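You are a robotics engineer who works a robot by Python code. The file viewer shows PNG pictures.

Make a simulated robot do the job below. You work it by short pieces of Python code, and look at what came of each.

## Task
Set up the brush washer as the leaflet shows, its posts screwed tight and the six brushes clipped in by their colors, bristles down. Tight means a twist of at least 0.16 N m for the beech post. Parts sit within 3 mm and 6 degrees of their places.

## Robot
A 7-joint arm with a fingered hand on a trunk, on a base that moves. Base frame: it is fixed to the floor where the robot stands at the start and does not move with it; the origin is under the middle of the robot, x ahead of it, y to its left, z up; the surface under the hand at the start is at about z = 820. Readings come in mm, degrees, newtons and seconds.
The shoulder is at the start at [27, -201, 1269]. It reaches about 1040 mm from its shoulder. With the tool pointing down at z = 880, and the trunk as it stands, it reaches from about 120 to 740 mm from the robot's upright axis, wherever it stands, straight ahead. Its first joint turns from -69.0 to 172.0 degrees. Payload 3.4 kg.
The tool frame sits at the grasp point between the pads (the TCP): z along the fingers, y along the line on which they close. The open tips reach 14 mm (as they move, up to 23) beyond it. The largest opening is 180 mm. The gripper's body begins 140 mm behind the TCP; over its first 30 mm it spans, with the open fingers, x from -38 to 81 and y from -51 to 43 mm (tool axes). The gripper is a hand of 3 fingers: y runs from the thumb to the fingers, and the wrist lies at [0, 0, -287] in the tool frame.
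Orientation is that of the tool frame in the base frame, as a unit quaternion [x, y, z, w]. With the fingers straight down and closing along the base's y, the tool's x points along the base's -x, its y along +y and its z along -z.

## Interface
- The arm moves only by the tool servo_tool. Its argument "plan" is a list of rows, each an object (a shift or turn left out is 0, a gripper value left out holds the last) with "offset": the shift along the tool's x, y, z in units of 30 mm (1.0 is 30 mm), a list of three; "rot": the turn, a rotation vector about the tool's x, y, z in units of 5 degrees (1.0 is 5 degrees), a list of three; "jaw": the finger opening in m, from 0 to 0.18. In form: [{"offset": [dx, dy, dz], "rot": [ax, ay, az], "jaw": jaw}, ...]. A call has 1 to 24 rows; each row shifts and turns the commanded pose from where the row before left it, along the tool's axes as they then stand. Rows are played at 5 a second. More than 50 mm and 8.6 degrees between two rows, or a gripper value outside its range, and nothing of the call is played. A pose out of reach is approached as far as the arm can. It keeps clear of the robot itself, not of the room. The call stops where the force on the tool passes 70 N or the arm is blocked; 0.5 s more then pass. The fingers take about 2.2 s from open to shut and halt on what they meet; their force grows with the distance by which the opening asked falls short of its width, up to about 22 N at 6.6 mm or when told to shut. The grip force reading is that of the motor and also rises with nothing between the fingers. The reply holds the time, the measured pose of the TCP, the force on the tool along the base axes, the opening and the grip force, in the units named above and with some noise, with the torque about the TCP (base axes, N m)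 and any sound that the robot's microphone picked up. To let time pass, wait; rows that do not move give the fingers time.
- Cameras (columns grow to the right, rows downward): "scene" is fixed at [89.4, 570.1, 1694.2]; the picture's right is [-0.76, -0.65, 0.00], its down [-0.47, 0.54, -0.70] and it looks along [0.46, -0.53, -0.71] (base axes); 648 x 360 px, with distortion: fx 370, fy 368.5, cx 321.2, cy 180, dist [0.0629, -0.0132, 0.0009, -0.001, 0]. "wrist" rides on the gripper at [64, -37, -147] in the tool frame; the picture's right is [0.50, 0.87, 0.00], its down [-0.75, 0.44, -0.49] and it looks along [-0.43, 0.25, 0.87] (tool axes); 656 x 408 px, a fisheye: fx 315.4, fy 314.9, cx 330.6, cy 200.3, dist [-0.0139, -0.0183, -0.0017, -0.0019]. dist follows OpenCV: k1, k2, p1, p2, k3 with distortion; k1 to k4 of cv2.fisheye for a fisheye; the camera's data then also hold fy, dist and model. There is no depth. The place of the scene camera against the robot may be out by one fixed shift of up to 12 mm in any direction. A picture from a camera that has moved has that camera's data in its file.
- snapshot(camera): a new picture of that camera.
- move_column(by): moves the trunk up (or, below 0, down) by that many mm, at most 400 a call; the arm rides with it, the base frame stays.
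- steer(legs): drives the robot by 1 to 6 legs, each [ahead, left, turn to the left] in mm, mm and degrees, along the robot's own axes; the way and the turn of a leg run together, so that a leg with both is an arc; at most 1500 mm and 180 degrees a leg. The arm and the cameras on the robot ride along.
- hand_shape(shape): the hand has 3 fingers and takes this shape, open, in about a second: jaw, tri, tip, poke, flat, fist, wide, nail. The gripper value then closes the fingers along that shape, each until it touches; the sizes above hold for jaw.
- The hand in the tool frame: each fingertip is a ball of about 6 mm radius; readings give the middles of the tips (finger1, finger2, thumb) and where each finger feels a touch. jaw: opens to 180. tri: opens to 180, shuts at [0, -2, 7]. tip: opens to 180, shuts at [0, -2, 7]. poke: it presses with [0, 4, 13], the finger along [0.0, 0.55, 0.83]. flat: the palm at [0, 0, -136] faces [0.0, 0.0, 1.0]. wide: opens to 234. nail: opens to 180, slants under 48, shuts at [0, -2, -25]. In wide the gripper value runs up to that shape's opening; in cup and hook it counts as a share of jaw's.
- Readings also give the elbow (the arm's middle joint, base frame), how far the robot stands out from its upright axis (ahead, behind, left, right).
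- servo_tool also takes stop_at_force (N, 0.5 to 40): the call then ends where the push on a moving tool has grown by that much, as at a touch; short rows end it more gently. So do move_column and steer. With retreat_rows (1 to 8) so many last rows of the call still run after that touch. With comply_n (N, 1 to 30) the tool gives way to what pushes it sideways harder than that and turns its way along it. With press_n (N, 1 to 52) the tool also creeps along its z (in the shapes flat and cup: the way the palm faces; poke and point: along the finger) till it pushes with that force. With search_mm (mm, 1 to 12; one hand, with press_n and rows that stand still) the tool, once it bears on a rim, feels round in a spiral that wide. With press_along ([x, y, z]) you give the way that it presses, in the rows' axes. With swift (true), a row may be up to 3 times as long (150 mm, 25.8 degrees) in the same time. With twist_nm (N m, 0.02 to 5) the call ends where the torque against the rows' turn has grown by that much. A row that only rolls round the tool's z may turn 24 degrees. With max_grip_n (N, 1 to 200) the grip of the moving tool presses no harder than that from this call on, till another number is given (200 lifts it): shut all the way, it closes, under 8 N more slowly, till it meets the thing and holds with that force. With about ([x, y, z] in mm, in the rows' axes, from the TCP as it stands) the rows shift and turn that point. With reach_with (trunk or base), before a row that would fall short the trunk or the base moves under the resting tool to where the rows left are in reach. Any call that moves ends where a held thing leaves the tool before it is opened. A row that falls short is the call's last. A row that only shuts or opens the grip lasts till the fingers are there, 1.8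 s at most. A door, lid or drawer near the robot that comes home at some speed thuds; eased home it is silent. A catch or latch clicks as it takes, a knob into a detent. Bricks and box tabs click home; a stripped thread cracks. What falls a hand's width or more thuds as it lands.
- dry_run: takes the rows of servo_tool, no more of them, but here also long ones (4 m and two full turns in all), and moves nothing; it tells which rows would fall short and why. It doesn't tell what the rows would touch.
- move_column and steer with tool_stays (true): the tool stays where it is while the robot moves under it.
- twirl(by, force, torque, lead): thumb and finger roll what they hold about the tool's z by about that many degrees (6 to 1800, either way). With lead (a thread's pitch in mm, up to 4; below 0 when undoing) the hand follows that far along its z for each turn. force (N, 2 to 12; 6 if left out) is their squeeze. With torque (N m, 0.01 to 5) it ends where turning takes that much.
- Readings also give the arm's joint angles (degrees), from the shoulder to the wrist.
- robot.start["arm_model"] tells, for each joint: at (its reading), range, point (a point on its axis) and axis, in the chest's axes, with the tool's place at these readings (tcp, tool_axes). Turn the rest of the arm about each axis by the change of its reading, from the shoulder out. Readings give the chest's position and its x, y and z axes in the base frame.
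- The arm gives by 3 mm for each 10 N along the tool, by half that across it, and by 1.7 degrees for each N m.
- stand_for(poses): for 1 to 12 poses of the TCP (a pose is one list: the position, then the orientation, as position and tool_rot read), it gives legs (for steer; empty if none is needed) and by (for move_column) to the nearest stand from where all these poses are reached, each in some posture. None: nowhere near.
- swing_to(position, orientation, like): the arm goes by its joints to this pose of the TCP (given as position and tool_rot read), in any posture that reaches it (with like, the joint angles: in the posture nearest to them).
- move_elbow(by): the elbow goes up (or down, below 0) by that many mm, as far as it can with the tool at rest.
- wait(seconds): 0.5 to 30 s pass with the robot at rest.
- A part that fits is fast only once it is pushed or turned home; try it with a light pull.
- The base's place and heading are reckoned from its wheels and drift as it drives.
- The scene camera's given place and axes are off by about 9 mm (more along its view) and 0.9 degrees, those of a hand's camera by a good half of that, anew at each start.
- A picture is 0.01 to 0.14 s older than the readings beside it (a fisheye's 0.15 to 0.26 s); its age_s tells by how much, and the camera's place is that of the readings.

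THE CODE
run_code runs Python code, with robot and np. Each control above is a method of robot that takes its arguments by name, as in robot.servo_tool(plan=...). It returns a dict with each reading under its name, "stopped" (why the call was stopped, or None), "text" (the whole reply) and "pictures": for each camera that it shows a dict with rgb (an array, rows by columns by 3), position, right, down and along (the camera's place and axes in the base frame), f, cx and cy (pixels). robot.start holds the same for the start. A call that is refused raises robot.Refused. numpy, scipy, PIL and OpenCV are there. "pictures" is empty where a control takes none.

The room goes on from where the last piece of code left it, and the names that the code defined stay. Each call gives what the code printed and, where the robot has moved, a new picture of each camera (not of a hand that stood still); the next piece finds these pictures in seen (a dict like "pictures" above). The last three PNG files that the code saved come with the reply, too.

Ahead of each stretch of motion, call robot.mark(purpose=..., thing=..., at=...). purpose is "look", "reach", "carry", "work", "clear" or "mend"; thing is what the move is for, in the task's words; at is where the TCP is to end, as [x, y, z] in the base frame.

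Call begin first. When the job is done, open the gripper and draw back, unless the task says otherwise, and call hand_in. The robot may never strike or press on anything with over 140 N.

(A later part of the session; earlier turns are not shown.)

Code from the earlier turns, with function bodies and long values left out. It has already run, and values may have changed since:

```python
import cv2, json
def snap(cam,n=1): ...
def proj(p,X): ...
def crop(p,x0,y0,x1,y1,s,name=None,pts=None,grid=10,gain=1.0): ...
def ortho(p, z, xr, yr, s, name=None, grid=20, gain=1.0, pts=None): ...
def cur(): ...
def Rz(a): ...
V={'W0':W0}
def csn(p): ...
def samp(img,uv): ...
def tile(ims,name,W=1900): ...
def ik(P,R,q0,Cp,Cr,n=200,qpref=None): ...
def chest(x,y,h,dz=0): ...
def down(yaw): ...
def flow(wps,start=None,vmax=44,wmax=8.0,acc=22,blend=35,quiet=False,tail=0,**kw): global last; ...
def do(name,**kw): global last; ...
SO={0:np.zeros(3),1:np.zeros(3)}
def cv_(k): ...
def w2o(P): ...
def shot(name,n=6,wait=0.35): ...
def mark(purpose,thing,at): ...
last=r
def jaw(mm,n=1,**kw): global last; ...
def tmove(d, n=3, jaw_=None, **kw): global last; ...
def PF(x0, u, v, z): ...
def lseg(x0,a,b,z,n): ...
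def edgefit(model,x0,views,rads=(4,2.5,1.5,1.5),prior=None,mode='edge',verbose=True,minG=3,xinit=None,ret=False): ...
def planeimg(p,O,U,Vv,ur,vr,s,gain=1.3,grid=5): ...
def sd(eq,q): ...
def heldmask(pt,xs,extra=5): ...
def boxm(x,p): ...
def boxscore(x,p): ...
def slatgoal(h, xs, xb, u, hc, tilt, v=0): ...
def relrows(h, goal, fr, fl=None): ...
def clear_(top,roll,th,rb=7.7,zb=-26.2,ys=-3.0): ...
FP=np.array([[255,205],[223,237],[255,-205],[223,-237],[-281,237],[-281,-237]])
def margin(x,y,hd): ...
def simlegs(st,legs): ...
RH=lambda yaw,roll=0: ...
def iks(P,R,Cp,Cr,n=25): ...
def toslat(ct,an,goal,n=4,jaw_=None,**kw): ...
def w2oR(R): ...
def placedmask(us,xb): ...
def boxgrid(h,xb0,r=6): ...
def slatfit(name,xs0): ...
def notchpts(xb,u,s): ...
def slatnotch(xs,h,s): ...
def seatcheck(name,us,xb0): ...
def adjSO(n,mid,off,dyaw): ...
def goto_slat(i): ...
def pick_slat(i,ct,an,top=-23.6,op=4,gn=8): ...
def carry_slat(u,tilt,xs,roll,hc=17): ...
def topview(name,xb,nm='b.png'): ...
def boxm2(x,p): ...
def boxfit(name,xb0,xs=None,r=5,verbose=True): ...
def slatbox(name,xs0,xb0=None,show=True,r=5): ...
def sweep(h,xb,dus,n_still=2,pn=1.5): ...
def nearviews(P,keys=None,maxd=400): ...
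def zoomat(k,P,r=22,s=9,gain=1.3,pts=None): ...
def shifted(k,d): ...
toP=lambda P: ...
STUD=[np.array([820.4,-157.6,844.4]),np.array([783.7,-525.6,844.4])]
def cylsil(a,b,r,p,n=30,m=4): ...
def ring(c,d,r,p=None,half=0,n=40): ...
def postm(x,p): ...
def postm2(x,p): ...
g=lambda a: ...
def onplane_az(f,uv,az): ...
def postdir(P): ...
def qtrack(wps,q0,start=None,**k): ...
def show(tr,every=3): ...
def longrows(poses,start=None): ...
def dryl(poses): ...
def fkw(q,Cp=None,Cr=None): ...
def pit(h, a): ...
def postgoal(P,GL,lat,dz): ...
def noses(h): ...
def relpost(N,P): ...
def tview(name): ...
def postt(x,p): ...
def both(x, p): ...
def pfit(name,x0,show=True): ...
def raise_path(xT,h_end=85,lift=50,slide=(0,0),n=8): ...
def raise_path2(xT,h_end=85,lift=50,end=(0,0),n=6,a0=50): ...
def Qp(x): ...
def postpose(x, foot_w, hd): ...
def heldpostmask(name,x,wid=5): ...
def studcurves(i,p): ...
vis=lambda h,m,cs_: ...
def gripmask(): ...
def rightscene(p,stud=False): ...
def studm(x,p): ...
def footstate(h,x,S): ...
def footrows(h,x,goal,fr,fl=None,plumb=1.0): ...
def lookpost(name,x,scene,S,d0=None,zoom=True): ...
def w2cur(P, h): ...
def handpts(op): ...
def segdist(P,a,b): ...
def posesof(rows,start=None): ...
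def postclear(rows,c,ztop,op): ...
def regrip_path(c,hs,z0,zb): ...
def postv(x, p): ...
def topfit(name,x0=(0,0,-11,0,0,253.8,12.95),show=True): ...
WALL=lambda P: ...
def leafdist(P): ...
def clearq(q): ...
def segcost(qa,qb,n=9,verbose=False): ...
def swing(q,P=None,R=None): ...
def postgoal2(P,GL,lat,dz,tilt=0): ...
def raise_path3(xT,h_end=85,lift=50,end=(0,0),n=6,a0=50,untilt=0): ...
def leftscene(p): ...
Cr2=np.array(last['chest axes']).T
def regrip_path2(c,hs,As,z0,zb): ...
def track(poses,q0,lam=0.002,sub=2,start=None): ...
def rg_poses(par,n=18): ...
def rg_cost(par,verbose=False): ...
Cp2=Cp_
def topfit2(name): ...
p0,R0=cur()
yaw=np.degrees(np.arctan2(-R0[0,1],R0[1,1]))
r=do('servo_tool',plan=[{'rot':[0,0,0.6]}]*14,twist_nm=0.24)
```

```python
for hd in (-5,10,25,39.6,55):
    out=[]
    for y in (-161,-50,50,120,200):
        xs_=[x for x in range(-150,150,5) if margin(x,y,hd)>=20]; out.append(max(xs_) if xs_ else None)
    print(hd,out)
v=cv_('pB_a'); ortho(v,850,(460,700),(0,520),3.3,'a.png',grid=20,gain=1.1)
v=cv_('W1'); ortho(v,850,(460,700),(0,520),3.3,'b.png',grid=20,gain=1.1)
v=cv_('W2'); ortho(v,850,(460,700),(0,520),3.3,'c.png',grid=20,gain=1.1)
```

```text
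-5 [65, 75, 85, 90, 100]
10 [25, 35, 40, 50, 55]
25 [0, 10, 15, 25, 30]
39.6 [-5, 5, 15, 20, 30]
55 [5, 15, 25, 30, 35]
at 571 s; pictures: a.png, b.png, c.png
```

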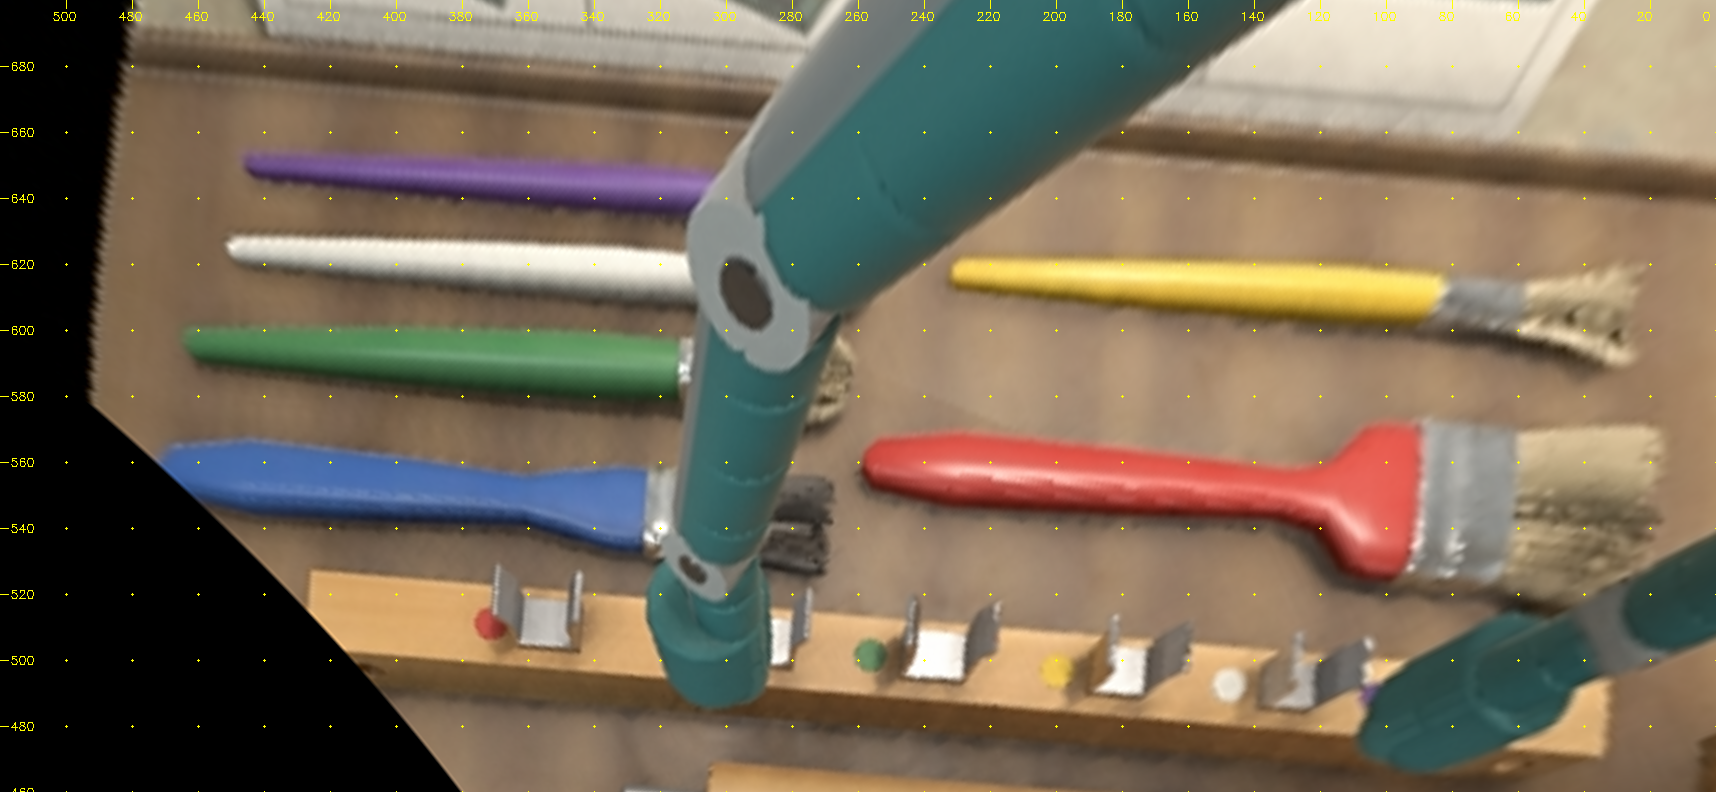

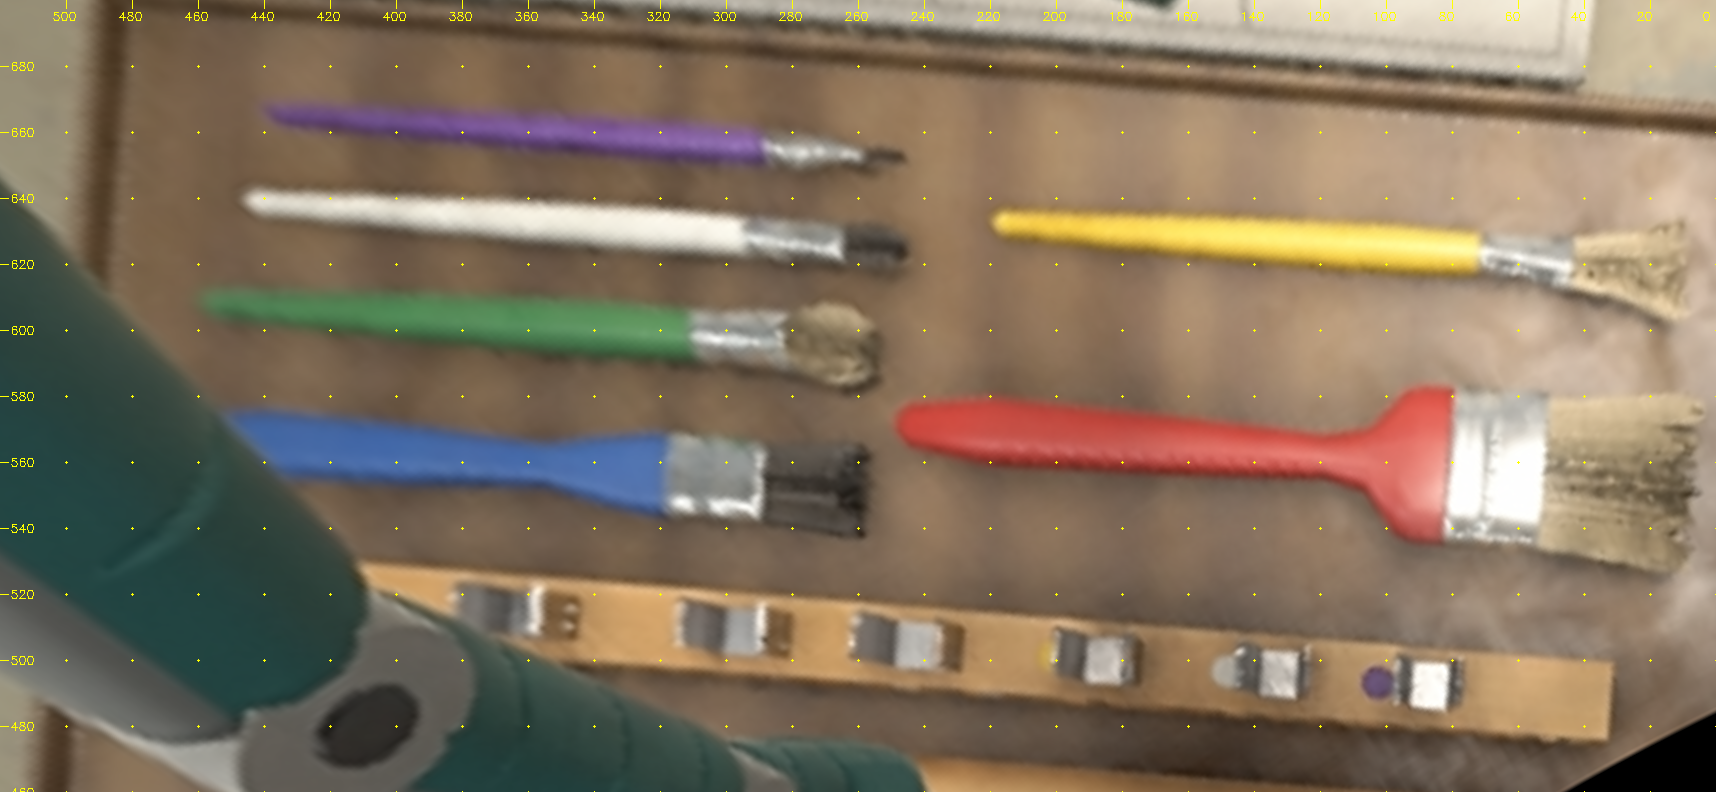

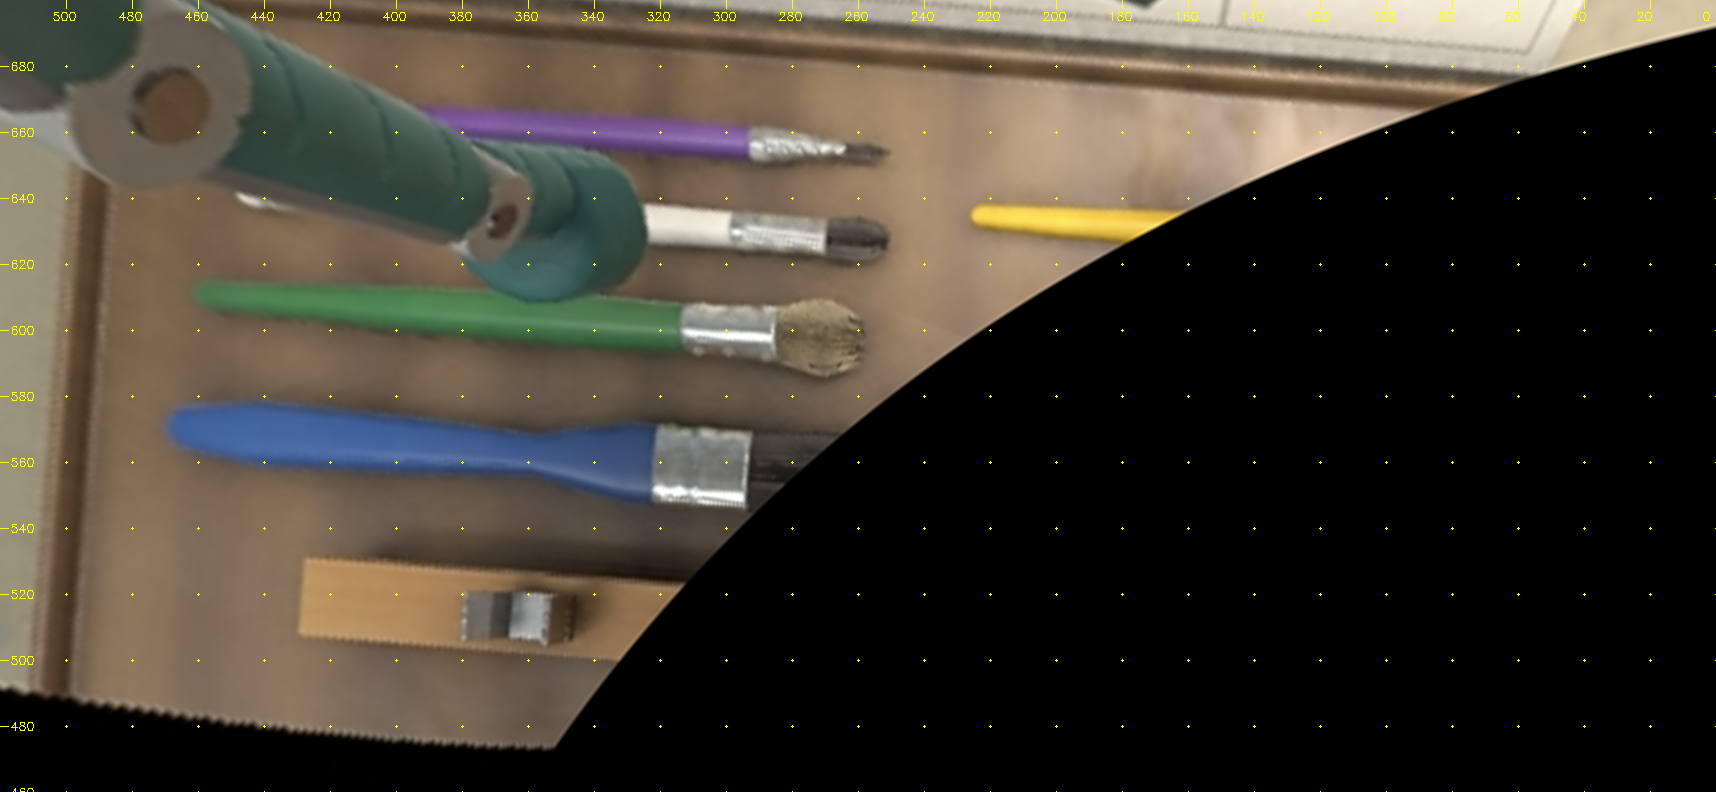

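```python
print(np.round(robot.start['chest axes'],3),robot.start['chest position'])
HP_=-5.65; MID=(STUD[0]+STUD[1])/2
def at_stand(st):
    global Cp2,Cr2
    Cp2,Cr2=chest(*st,dz=5)
keep=(Cp2.copy(),Cr2.copy())
nrm=Rz(HP_)[:,0]; alo=Rz(HP_)[:,1]
for st in [(92,190,-5),(88,130,-5),(98,250,-5)]:
    at_stand(st); print('==== stand',st,'margin',round(margin(*st),1))
    qs=np.array([60,30,-60,80,-100,100,0.])
    for nm,P_,R_ in [('rail pick',(504,230,850),down(85)),('purple pick',(662,350,812),down(265)),('red pick',(572,150,812),down(265)),('blue pick',(568,400,812),down(265))]:
        q,e,el=ik(P_,R_,qs*[1,1,1,1,1,1,0]+[0,0,0,0,0,0,(90 if nm[1]=='a' else -90)],Cp2,Cr2); print(nm,q.round(0),el.round(0),round(e,3))
    for nm,P_,R_ in [('rail',np.r_[MID[:2],1097]-7*nrm,RH(HP_,90)),('red clip',np.r_[MID[:2],1118]+126*alo,RH(HP_)),('purple clip',np.r_[MID[:2],1075]-143*alo,RH(HP_))]:
        for q_ in ([10,20,0,100,-90,30,-90],[50,80,-80,100,-80,-40,-90]):
            q_=np.array(q_,float); q_[6]+=90*(nm=='rail'); q,e,el=ik(P_,R_,q_,Cp2,Cr2); print(nm,q.round(0),el.round(0),round(e,3))
Cp2,Cr2=keep
```

```text
[[ 1.     0.    -0.027]
 [ 0.     1.     0.004]
 [ 0.027 -0.004  1.   ]] [10.4, -5.0, 1268.1]
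==== stand (92, 190, -5) margin 27.4
rail pick [  62.   17.  -75.   99. -117.   99.   76.] [ 426. -116. 1096.] 0.0
purple pick [  68.  -10.  -75.   45. -119.   87. -127.] [ 454.   61. 1135.] 0.001
red pick [  61.   24.  -73.   90. -118.   93. -119.] [ 405. -166. 1097.] 0.0
blue pick [  65.  -11.  -79.   61. -121.   90. -112.] [ 444.   65. 1113.] 0.0
rail [  13.   46.    5.   87. -116.   14.  -19.] [ 161. -290. 1017.] 0.0
rail [ 56.  75. -78.  87. -67. -26. -28.] [ 175. -380. 1206.] 0.0
red clip [  17.   32.    6.  103. -153.   30.  -85.] [ 203. -222.  969.] 0.0
red clip [  59.   67.  -82.  101.  -40.  -40. -150.] [ 222. -363. 1183.] 0.0
purple clip [  23.   34.   22.   62.  -81.   32. -166.] [ 224. -246.  996.] 0.0
purple clip [  64.   75.  -81.   64. -122.  -21.  -58.] [ 183. -381. 1220.] 0.0
==== stand (88, 130, -5) margin 26.3
rail pick [  63.    8.  -77.   91. -118.   99.   78.] [ 437. -119. 1099.] 0.0
purple pick [  70.  -23.  -74.   26. -120.   83. -132.] [ 433.   81. 1159.] 0.0
red pick [  62.   16.  -75.   85. -118.   93. -116.] [ 422. -174. 1096.] 0.0
blue pick [  66.  -21.  -79.   46. -121.   88. -115.] [ 426.   73. 1130.] 0.0
rail [  13.   38.    7.   96. -138.   21.   -4.] [ 168. -317.  987.] 0.0
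rail [ 56.  73. -80.  95. -53. -33. -45.] [ 187. -434. 1194.] 0.0
red clip [  18.   24.    4.  108. -163.   35.  -82.] [ 214. -239.  948.] 0.0
red clip [  60.   62.  -84.  105.  -35.  -48. -158.] [ 248. -407. 1168.] 0.0
purple clip [  18.   35.   16.   73.  -85.   24. -156.] [ 192. -305.  984.] 0.0
purple clip [ 59.  76. -78.  73. -99. -21. -83.] [ 173. -441. 1212.] 0.0
==== stand (98, 250, -5) margin 26.4
rail pick [  61.   25.  -73.  105. -116.   99.   73.] [ 408. -112. 1097.] 0.0
purple pick [  67.   -0.  -75.   57. -119.   89. -125.] [ 461.   55. 1122.] 0.0
red pick [  59.   33.  -71.   95. -116.   92. -123.] [ 384. -154. 1101.] 0.0
blue pick [  64.   -1.  -78.   72. -120.   92. -110.] [ 451.   62. 1101.] 0.0
rail [ 15.  41.  11.  79. -90.  19. -52.] [ 181. -211. 1001.] 0.0
rail [ 58.  77. -77.  79. -88. -20.  -5.] [ 173. -324. 1217.] 0.001
red clip [  16.   39.    6.   97. -141.   24.  -90.] [ 192. -200.  994.] 0.0
red clip [  59.   72.  -80.   96.  -48.  -32. -139.] [ 202. -314. 1197.] 0.0
purple clip [  28.   34.   30.   56.  -96.   40. -158.] [ 218. -220. 1024.] 0.155
purple clip [  69.   73.  -83.   53. -140.  -26.  -39.] [ 205. -317. 1222.] 0.0
at 571 s; pictures: none, as the robot has not moved
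```

```python
ims=[ortho(cv_(k),0,(-500,600),(-600,800),0.66,grid=100,gain=1.8) for k in ('pB_a','pA_b','W0')]
sc=csn(snap('scene',6)); ims.append(ortho(sc,0,(-500,600),(-600,800),0.66,grid=100,gain=1.8))
tile(ims,'a.png')
from scipy.optimize import least_squares as lsq
st0=np.array(last['robot x, y, heading']); print(st0,FP.round(0).tolist())
def legto(st,goal):
    t=goal[2]-st[2]; s=lsq(lambda v:simlegs(st,[[v[0],v[1],t]])[0][:2]-goal[:2],[0,0]); return [float(s.x[0]),float(s.x[1]),float(t)]
goal=np.array([88,170,-5.])
l1=legto(st0,goal); print(l1,simlegs(st0,[l1]))
for via in ([20,20,12],[10,0,15],[30,60,5]):
    la=legto(st0,np.array(via,float)); lb=legto(np.array(via,float),goal); print(np.round([la,lb],1).tolist(),simlegs(st0,[la,lb]))
```

```text
[  -4.5 -161.2   39.6] [[255, 205], [223, 237], [255, -205], [223, -237], [-281, 237], [-281, -237]]
[191.60502802942588, 296.1266300015805, -44.6] (array([ 88., 170.,  -5.]), np.float64(25.089099901596114))
[[101.9, 154.0, -27.6], [77.3, 146.1, -17.0]] (array([ 88., 170.,  -5.]), np.float64(24.581255020370918))
[[87.5, 137.6, -24.6], [93.0, 163.4, -20.0]] (array([ 88., 170.,  -5.]), np.float64(24.593161868154766))
[[117.6, 194.5, -34.6], [58.1, 110.1, -10.0]] (array([ 88., 170.,  -5.]), np.float64(24.846113888785794))
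at 571 s; pictures: a.png
```

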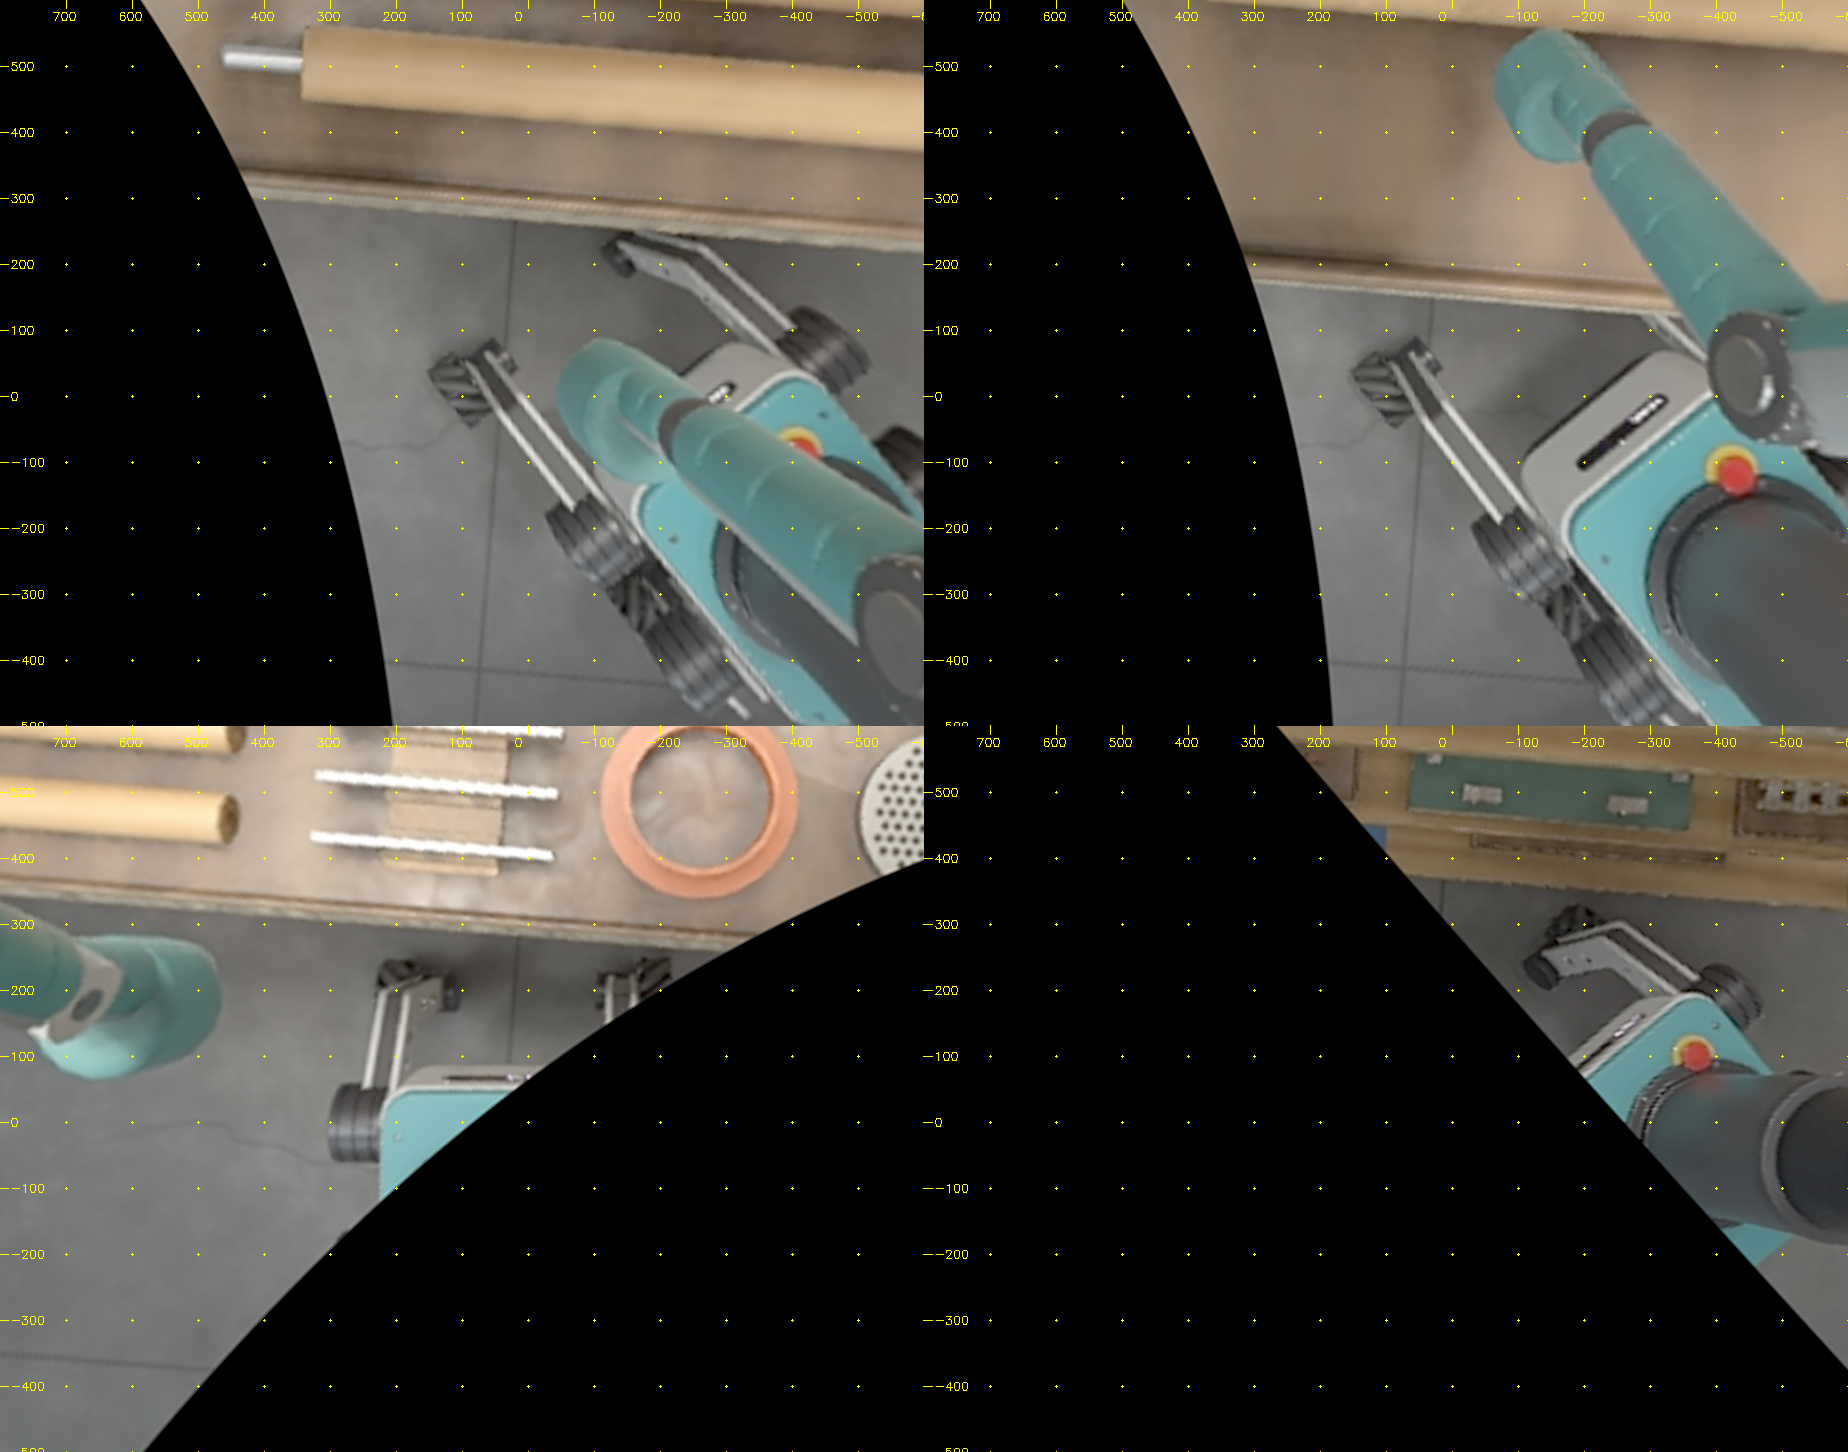

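```python
p0,R0=cur()
mark('clear','beech post',p0+[0,0,75])
r=jaw(44,1)
mark('reach','rail',w2o([504,230,845]))
Wm=[(p0+[0,0,76],R0),(p0+[-70,40,80],R0),(w2o([560,130,1060]),down(85)),(w2o([506,228,985]),down(85))]
r=flow(Wm,vmax=46,acc=20,blend=25)
h=shot('r_a2',8)
goal=np.array([85,170,-5.]); l1=legto(st0,goal); print(l1,simlegs(st0,[l1]))
```

```text
t 572.2 stopped: None | pos [819.9, -147.2, 1066.4] z [-0.001 -0.007 -1.   ] y [-0.993 -0.121  0.002] F [-0.3, 0.2, -0.4] T [0.01, -0.01, -0.03] open 44.2 gf 0.0
   q [91.7, 51.0, -71.2, 42.4, -104.8, 103.0, 22.6] tips [[24.4, 13.3, 7.5], [-25.1, 14.0, 7.0], [1.5, -27.7, 7.2]]
    {'mean force': [-0.2, 0.88, -0.44], "joints allow a turn about the tool's z of": [150.0, -190.0]}
t 575.8 stopped: None | pos [505.4, 231.5, 982.1] z [ 0.003  0.006 -1.   ] y [-0.996  0.086 -0.003] F [-0.2, -1.6, 0.1] T [-0.02, 0.02, -0.01] open 44.2 gf 0.1
   q [86.2, 17.1, -80.0, 60.1, -98.8, 94.7, 86.8] tips [[25.5, 13.6, 8.3], [-25.1, 14.0, 7.0], [1.5, -27.7, 7.2]]
    {"joints allow a turn about the tool's z of": [80.0, -250.0]}
[188.66716142827255, 297.04167355074, -44.6] (array([ 85., 170.,  -5.]), np.float64(25.14429436828715))
at 576 s; pictures: scene, wrist
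```

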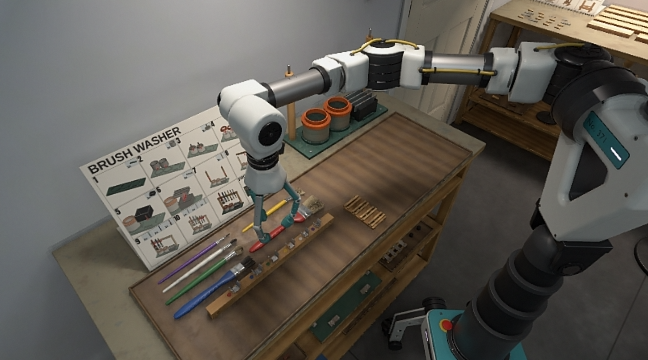

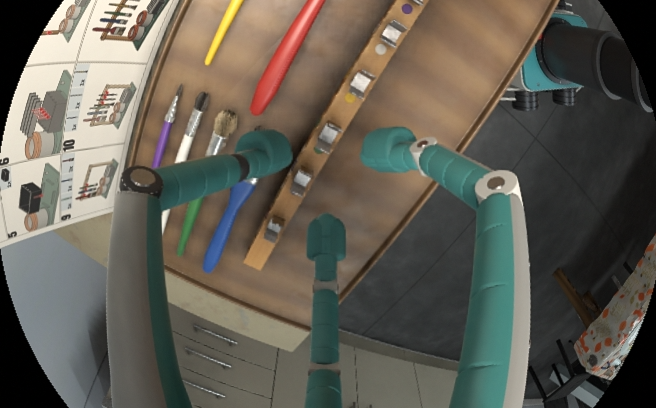

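```python
r=do('steer',legs=[l1],tool_stays=True); print(r['robot x, y, heading'],r['stands out'],r['chest position'])
NOW=3; SO[3]=SO[2].copy()
h=shot('r_a3',8)
Cp2=np.array(last['chest position']); Cr2=np.array(last['chest axes']).T
print(type(SO),SO)
```

```text
t 583.6 stopped: None | pos [506.6, 240.5, 983.3] z [ 0.007  0.004 -1.   ] y [-0.996  0.083 -0.007] F [-0.1, 0.0, -1.0] T [0.01, -0.04, 0.02] open 44.2 gf 0.0
   q [84.3, 12.5, -82.3, 97.1, -96.4, 96.8, 84.0] tips [[25.5, 13.6, 8.3], [-25.1, 14.0, 7.0], [1.5, -27.7, 7.2]]
[82.5, 173.4, -4.6] [523.0, 281.0, 252.0, 318.0] [94.1, 168.9, 1275.1]
<class 'dict'> {0: array([0., 0., 0.]), 1: array([-1.48867443, -2.47746859,  0.02500075]), 2: array([-1.86521804, -6.14075678, -0.3381711 ]), 3: array([-1.86521804, -6.14075678, -0.3381711 ])}
at 584 s; pictures: scene, wrist
```

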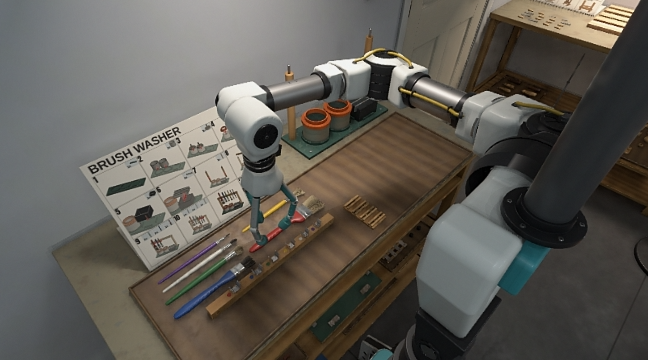

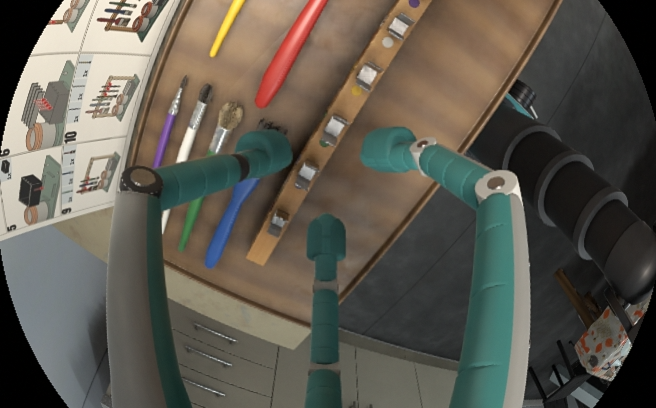

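```python
def openmask44():
    m=gripmask().copy()
    for poly in [[(116,165),(150,158),(235,148),(238,126),(298,124),(300,178),(250,190),(165,215),(170,310),(190,408),(103,408),(102,300),(110,210)],[(355,150),(360,124),(400,122),(432,140),(480,168),(525,176),(532,260),(530,408),(450,408),(466,300),(470,215),(400,180),(358,178)]]:
        cv2.fillPoly(m,[np.array(poly,np.int32)],0)
    m=cv2.erode(m,np.ones((5,5))); return m
for k in ('r_a2','r_a3'): V[k]['mask']=openmask44()
def align(ka,kb,z=830,xr=(370,700),yr=(60,500)):
    a,b=cv_(ka),cv_(kb); X,Y=np.meshgrid(np.arange(*xr,1.5),np.arange(*yr,1.5)); P=np.stack([X.ravel(),Y.ravel(),np.full(X.size,z)],1)
    ua=proj(a,P); ok=(ua[:,0]>5)&(ua[:,0]<650)&(ua[:,1]>14)&(ua[:,1]<400); ok&=samp(cv2.erode(a['mask'],np.ones((21,21))),ua[None])[0]>0.9 if len(ua)<30000 else map_c(cv2.erode(a['mask'],np.ones((21,21))),ua)>0.9
    P=P[ok]; c=P.mean(0); x=np.zeros(4)
    for sg in (3,1.5,0.7):
        A=cv2.GaussianBlur(np.asarray(a['rgb'],np.float32),(0,0),sg); B=cv2.GaussianBlur(np.asarray(b['rgb'],np.float32),(0,0),sg); Ia=map_c(A,proj(a,P))
        def f(x):
            Ib=map_c(B,proj(b,(P-c)@Rz(x[2]).T+c+[x[0],x[1],x[3]])); return (Ib*Ia.mean()/Ib.mean()-Ia).ravel()
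        x=lsq(f,x,loss='soft_l1',f_scale=8,diff_step=None,x_scale=[1,1,.2,1],jac=lambda x:np.stack([(f(x+d)-f(x-d))/(2*np.abs(d).sum()) for d in np.diag([.2,.2,.05,.2])],1)).x
    return x,c
from scipy.ndimage import map_coordinates
def map_c(A,uv):
    if A.ndim==2: return map_coordinates(A,[uv[:,1],uv[:,0]],order=1,mode='nearest')
    return np.stack([map_coordinates(A[...,i],[uv[:,1],uv[:,0]],order=1,mode='nearest') for i in range(3)],1)
x,c=align('r_a2','r_a3'); print(x.round(2),c.round(0))
adjSO(3,c[:2],-x[:2],-x[2]); x,c=align('r_a2','r_a3'); print(x.round(2))
```

```text
[-0.36 -3.5  -0.21  1.46] [526. 273. 830.]
SO [ 0.61 -2.37 -0.13]
[ 0.01 -0.    0.    1.46]
at 584 s; pictures: none, as the robot has not moved
```

```python
def railm(x,p):
    c=x[:3]; L,W,zt,H=x[3:7]; out=[lseg(c,(s*W/2,-L/2+3),(s*W/2,L/2-3),zt,70) for s in (1,-1)]+[lseg(c,(-W/2+2,s*L/2),(W/2-2,s*L/2),zt,10) for s in (1,-1)]
    u=(p['position'][:2]-np.array(c[:2]))@Rz(c[2])[:2,0]
    if abs(u)>45: out.append(lseg(c,(np.sign(u)*W/2,-L/2+3),(np.sign(u)*W/2,L/2-3),zt-H,70))
    return out
vs={}
for k in ('pB_a','W1','r_a2','r_a3','pA_b'):
    v=cv_(k)
    if k=='pB_a': v.pop('mask')
    vs[k]=v; print(k,end=' '); xr=edgefit(railm,[504,230,-4.6,399,24,849,25],[v],rads=(5,3,2,1.5,1.2),prior=[5,5,1,1,1.5,3,3])
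    if k=='r_a3': XR=xr
ims=[]
for k,P in (('pB_a',(490,44,837)),('pB_a',(505,414,837)),('pA_g2',(480,44,837)),('pA_u',(505,414,837)),('pB_g3',(505,414,837))):
    v=cv_(k); uv=proj(v,np.array([P],float))[0]; ims.append(crop(v,uv[0]-30,uv[1]-30,uv[0]+30,uv[1]+30,7,gain=1.7))
for k,P in (('pA_b',(509,292,856)),('pA_g2',(504,238,856)),('pA_u',(500,185,856))):
    v=cv_(k); uv=proj(v,np.array([P],float))[0]; ims.append(crop(v,uv[0]-40,uv[1]-40,uv[0]+40,uv[1]+40,7,gain=1.2))
tile(ims,'a.png')
```

```text
pB_a [500.29 229.37  -4.76 398.96  23.87 847.61  23.25] n 177 med 0.11
W1 [503.24 230.9   -4.55 398.98  24.04 848.94  25.  ] n 128 med 0.1
r_a2 [503.39 229.11  -4.58 398.98  23.85 848.66  25.  ] n 118 med 0.1
r_a3 [503.39 230.22  -4.61 399.    23.95 849.07  25.  ] n 115 med 0.12
pA_b [502.53 229.81  -4.67 399.01  23.92 848.62  23.3 ] n 114 med 0.1
at 584 s; pictures: a.png
```

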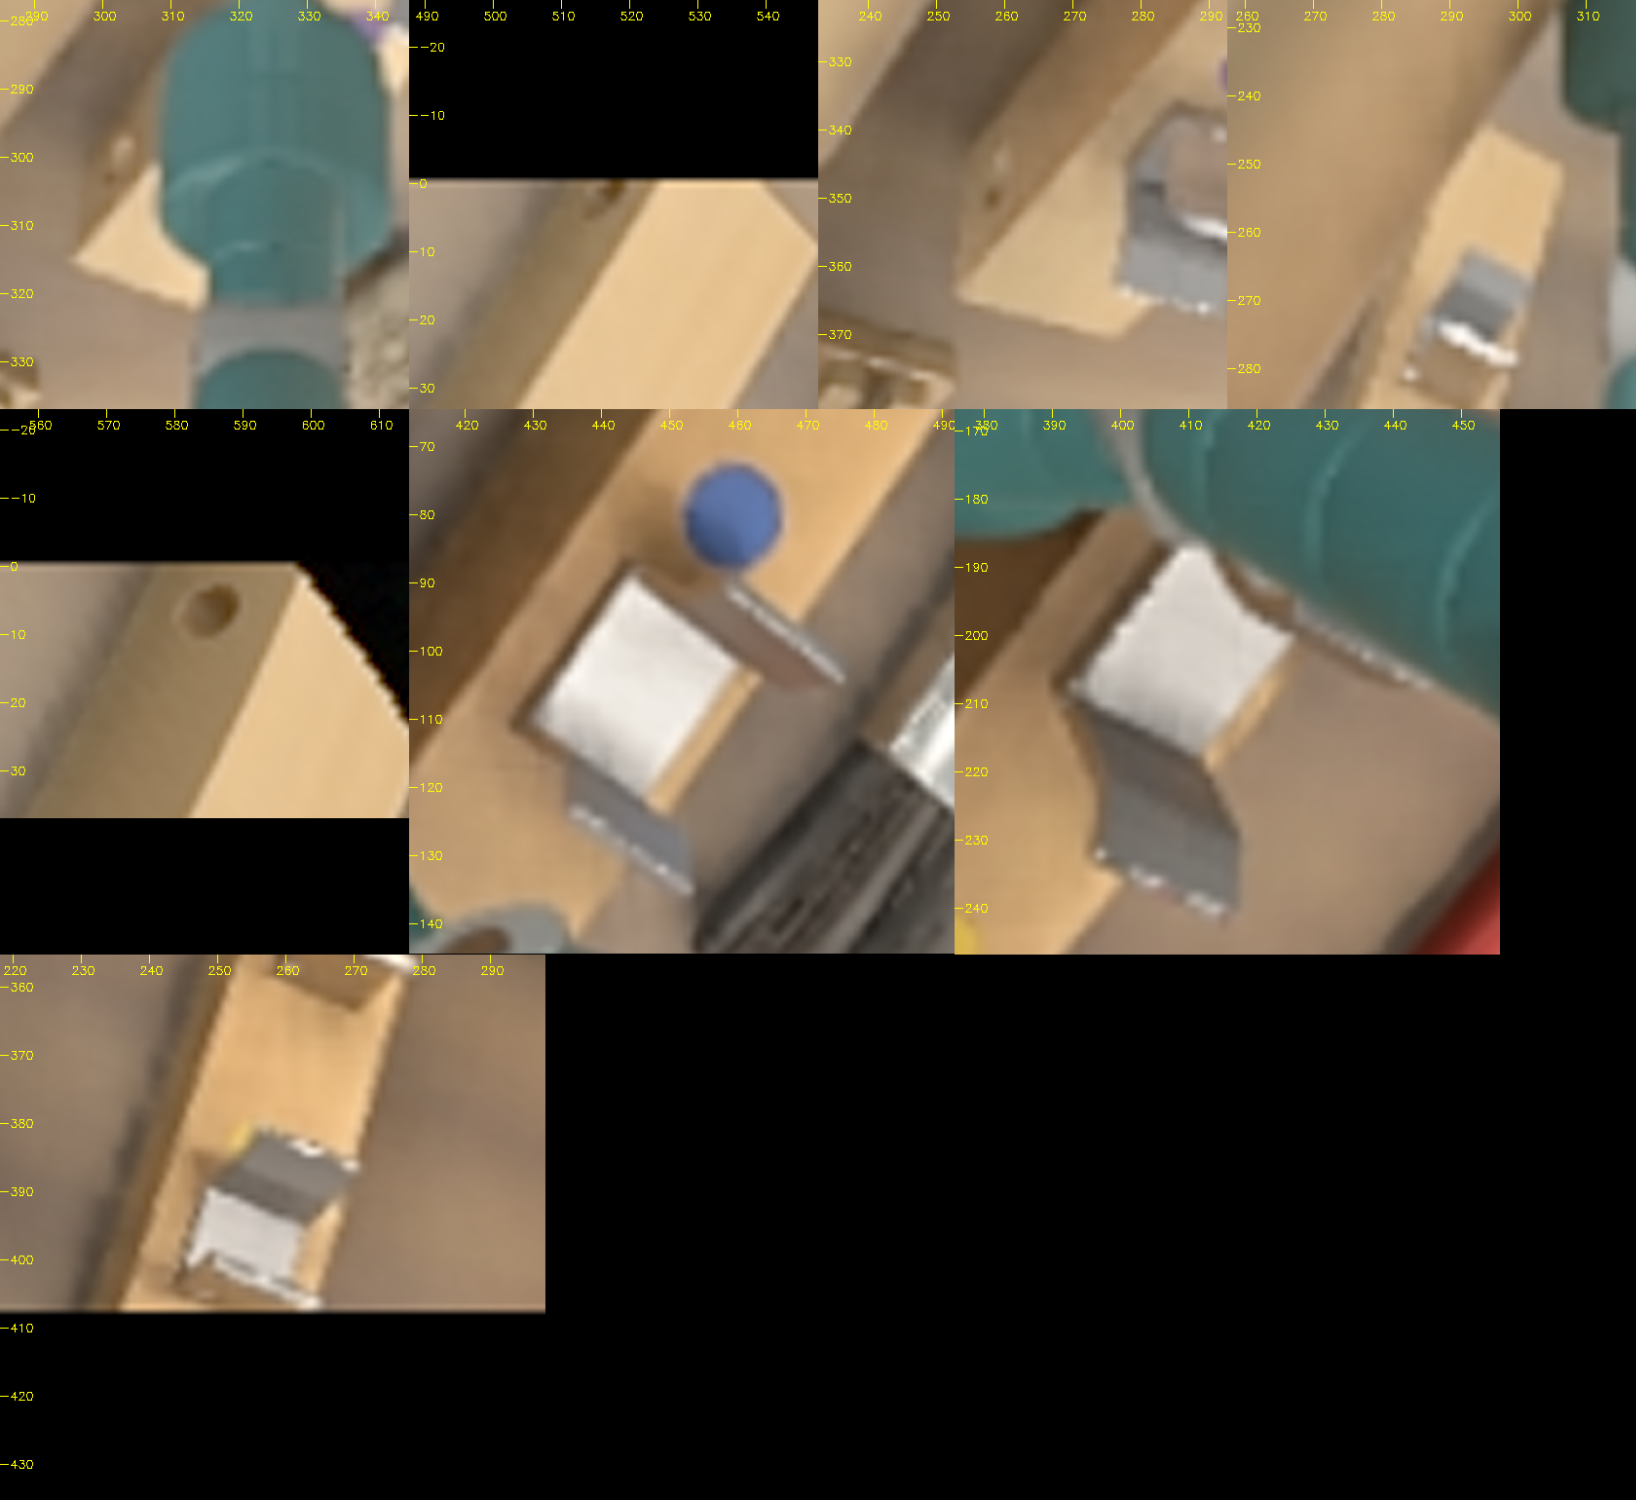

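```python
RV={}
for k in ('pB_a','W1','r_a2','r_a3','pA_b','pB_g3','pA_g2'):
    v=cv_(k)
    if k=='pB_a': v.pop('mask')
    vs[k]=v; RV[k]=edgefit(railm,[503,230,-4.6,399,24,848.5,24],[v],rads=(5,3,2,1.5,1.2),prior=[5,5,1,0.05,0.1,3,0.5],verbose=False)
def railplane(k,z,vr,s=4.6,ur=(-20,20)):
    x=RV[k]; R_=Rz(x[2]); return planeimg(vs[k],np.r_[x[:2],x[5]+z],-R_[:,1],R_[:,0],vr,ur,s,gain=1.2,grid=10)
ims=[railplane(k,2,(-205,205)) for k in ('W1','r_a3','r_a2','pB_a','pA_b')]
for k in ('pB_g3','pB_a'):
    x=RV[k]; R_=Rz(x[2]); ims.append(planeimg(vs[k],np.r_[x[:2],x[5]-12]-12*R_[:,0],-R_[:,1],[0,0,1.],(-205,205),(-18,36),4.6,gain=1.7,grid=10))
tile(ims,'a.png'); print({k:x.round(1) for k,x in RV.items()})
```

```text
{'pB_a': array([500.4, 229.3,  -4.8, 399. ,  24. , 847.5,  23.4]), 'W1': array([503.3, 230.9,  -4.5, 399. ,  24. , 848.9,  24. ]), 'r_a2': array([503.3, 230.2,  -4.6, 399. ,  24. , 847.5,  24. ]), 'r_a3': array([503.3, 230.8,  -4.6, 399. ,  24. , 848.4,  24. ]), 'pA_b': array([503. , 228.1,  -4.7, 399. ,  24. , 847.5,  23.6]), 'pB_g3': array([502.2, 229. ,  -4.7, 399. ,  24. , 848.4,  23.5]), 'pA_g2': array([502.1, 229.3,  -4.5, 399. ,  24. , 847.1,  23.6])}
at 584 s; pictures: a.png
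```

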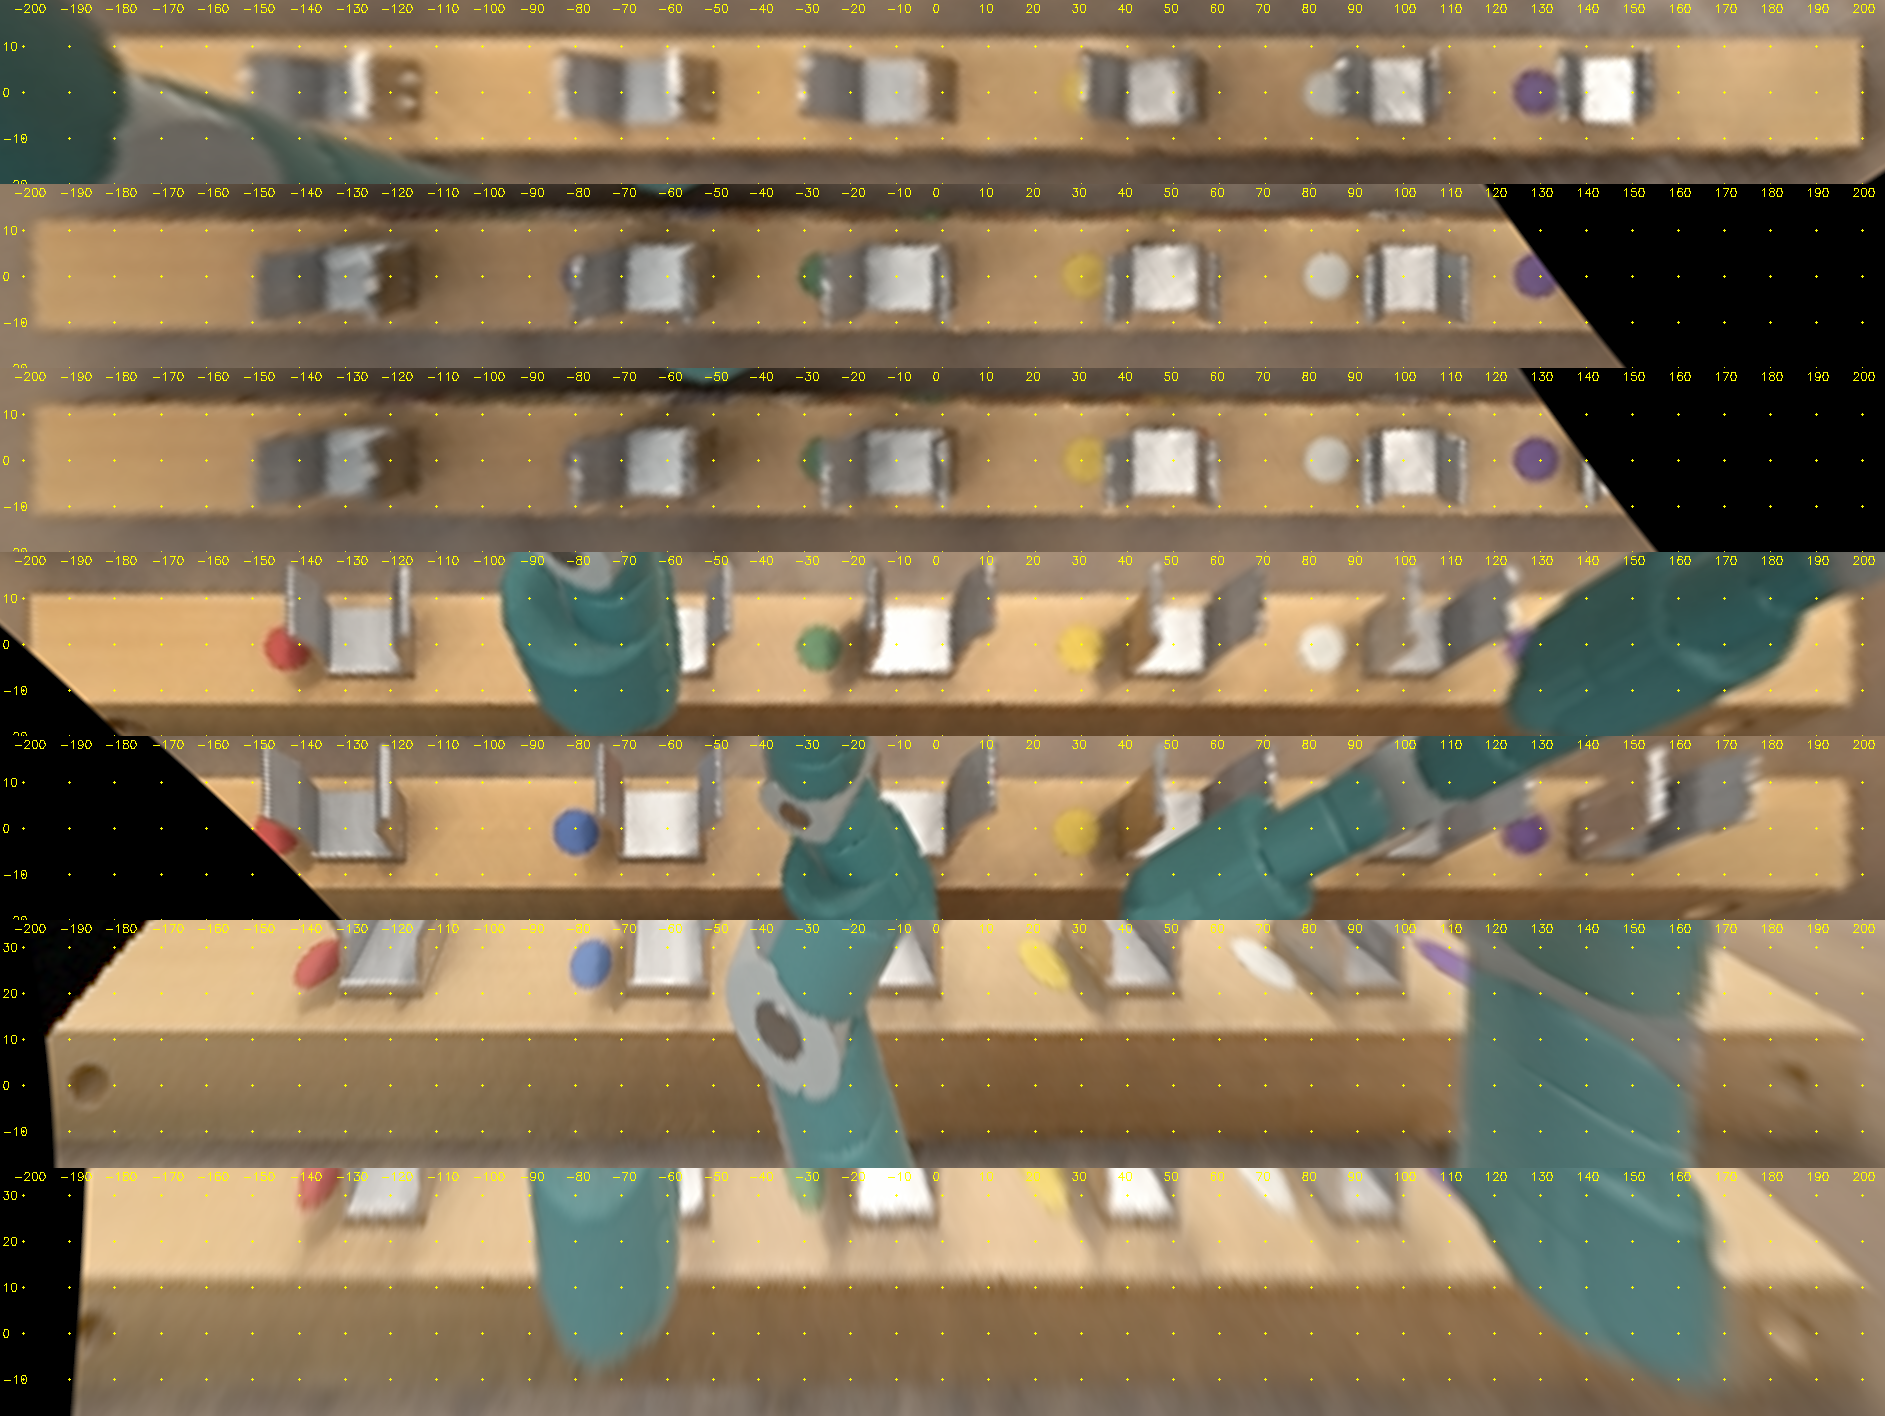

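```python
CLIP={'red':(126,16),'blue':(61,16.5),'green':(8,17),'yellow':(-48.5,14.5),'white':(-101,12),'purple':(-145,11)}
def railgoal(x,dz,v=-2):
    R=down(90+x[2]); c=PF(x[:3],0,v,x[5]-12+dz); return c+R@np.array([0,7.0,-7.]),R
h=cv_('r_a3'); g=railgoal(RV['r_a3'],32)
rows=relrows(h,g,np.diff([0,.12,.38,.68,.9,1]),np.diff([0,.3,.7,1,1,1])); rows[0]['jaw']=0.048
r=do('servo_tool',plan=rows,max_grip_n=14)
h=shot('r_b'); V['r_b']['mask']=openmask44(); h=cv_('r_b')
xr=edgefit(railm,[503,230.5,-4.6,399,24,848.4,24],[h],rads=(5,3,2,1.5,1.2),prior=[5,5,1,0.05,0.05,3,0.5])
def relrail(P,x): D=(np.atleast_2d(P)-np.r_[x[:2],x[5]-12])@Rz(x[2]); return D.round(1)
t,R=h['T']; print(relrail(t+np.array(last['fingertips'])@R.T,xr))
crop(h,150,0,560,408,3,'a.png',pts=vis(h,h['mask'],railm(xr,h)),grid=50)
```

```text
shift [ -13.82   -7.19 -108.59] turn [-0.21  0.23 -0.28]
t 585.9 stopped: None | pos [496.4, 232.6, 873.2] z [ 0.003  0.003 -1.   ] y [-0.997  0.075 -0.003] F [-0.5, 0.5, -0.6] T [0.0, 0.01, 0.03] open 48.4 gf 0.0
   q [76.0, 14.1, -89.0, 97.2, -105.3, 89.1, 82.9] tips [[26.1, 14.8, 6.1], [-26.0, 15.9, 6.3], [0.2, -30.5, 7.3]]
    {"joints allow a turn about the tool's z of": [100.0, -250.0]}
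[504.01 233.35  -4.64 399.    23.99 847.17  24.  ] n 99 med 0.17
[[-19.9 -28.9  31.7]
 [-21.2  23.2  31.6]
 [ 25.3  -2.8  30.6]]
at 586 s; pictures: scene, wrist, a.png
```

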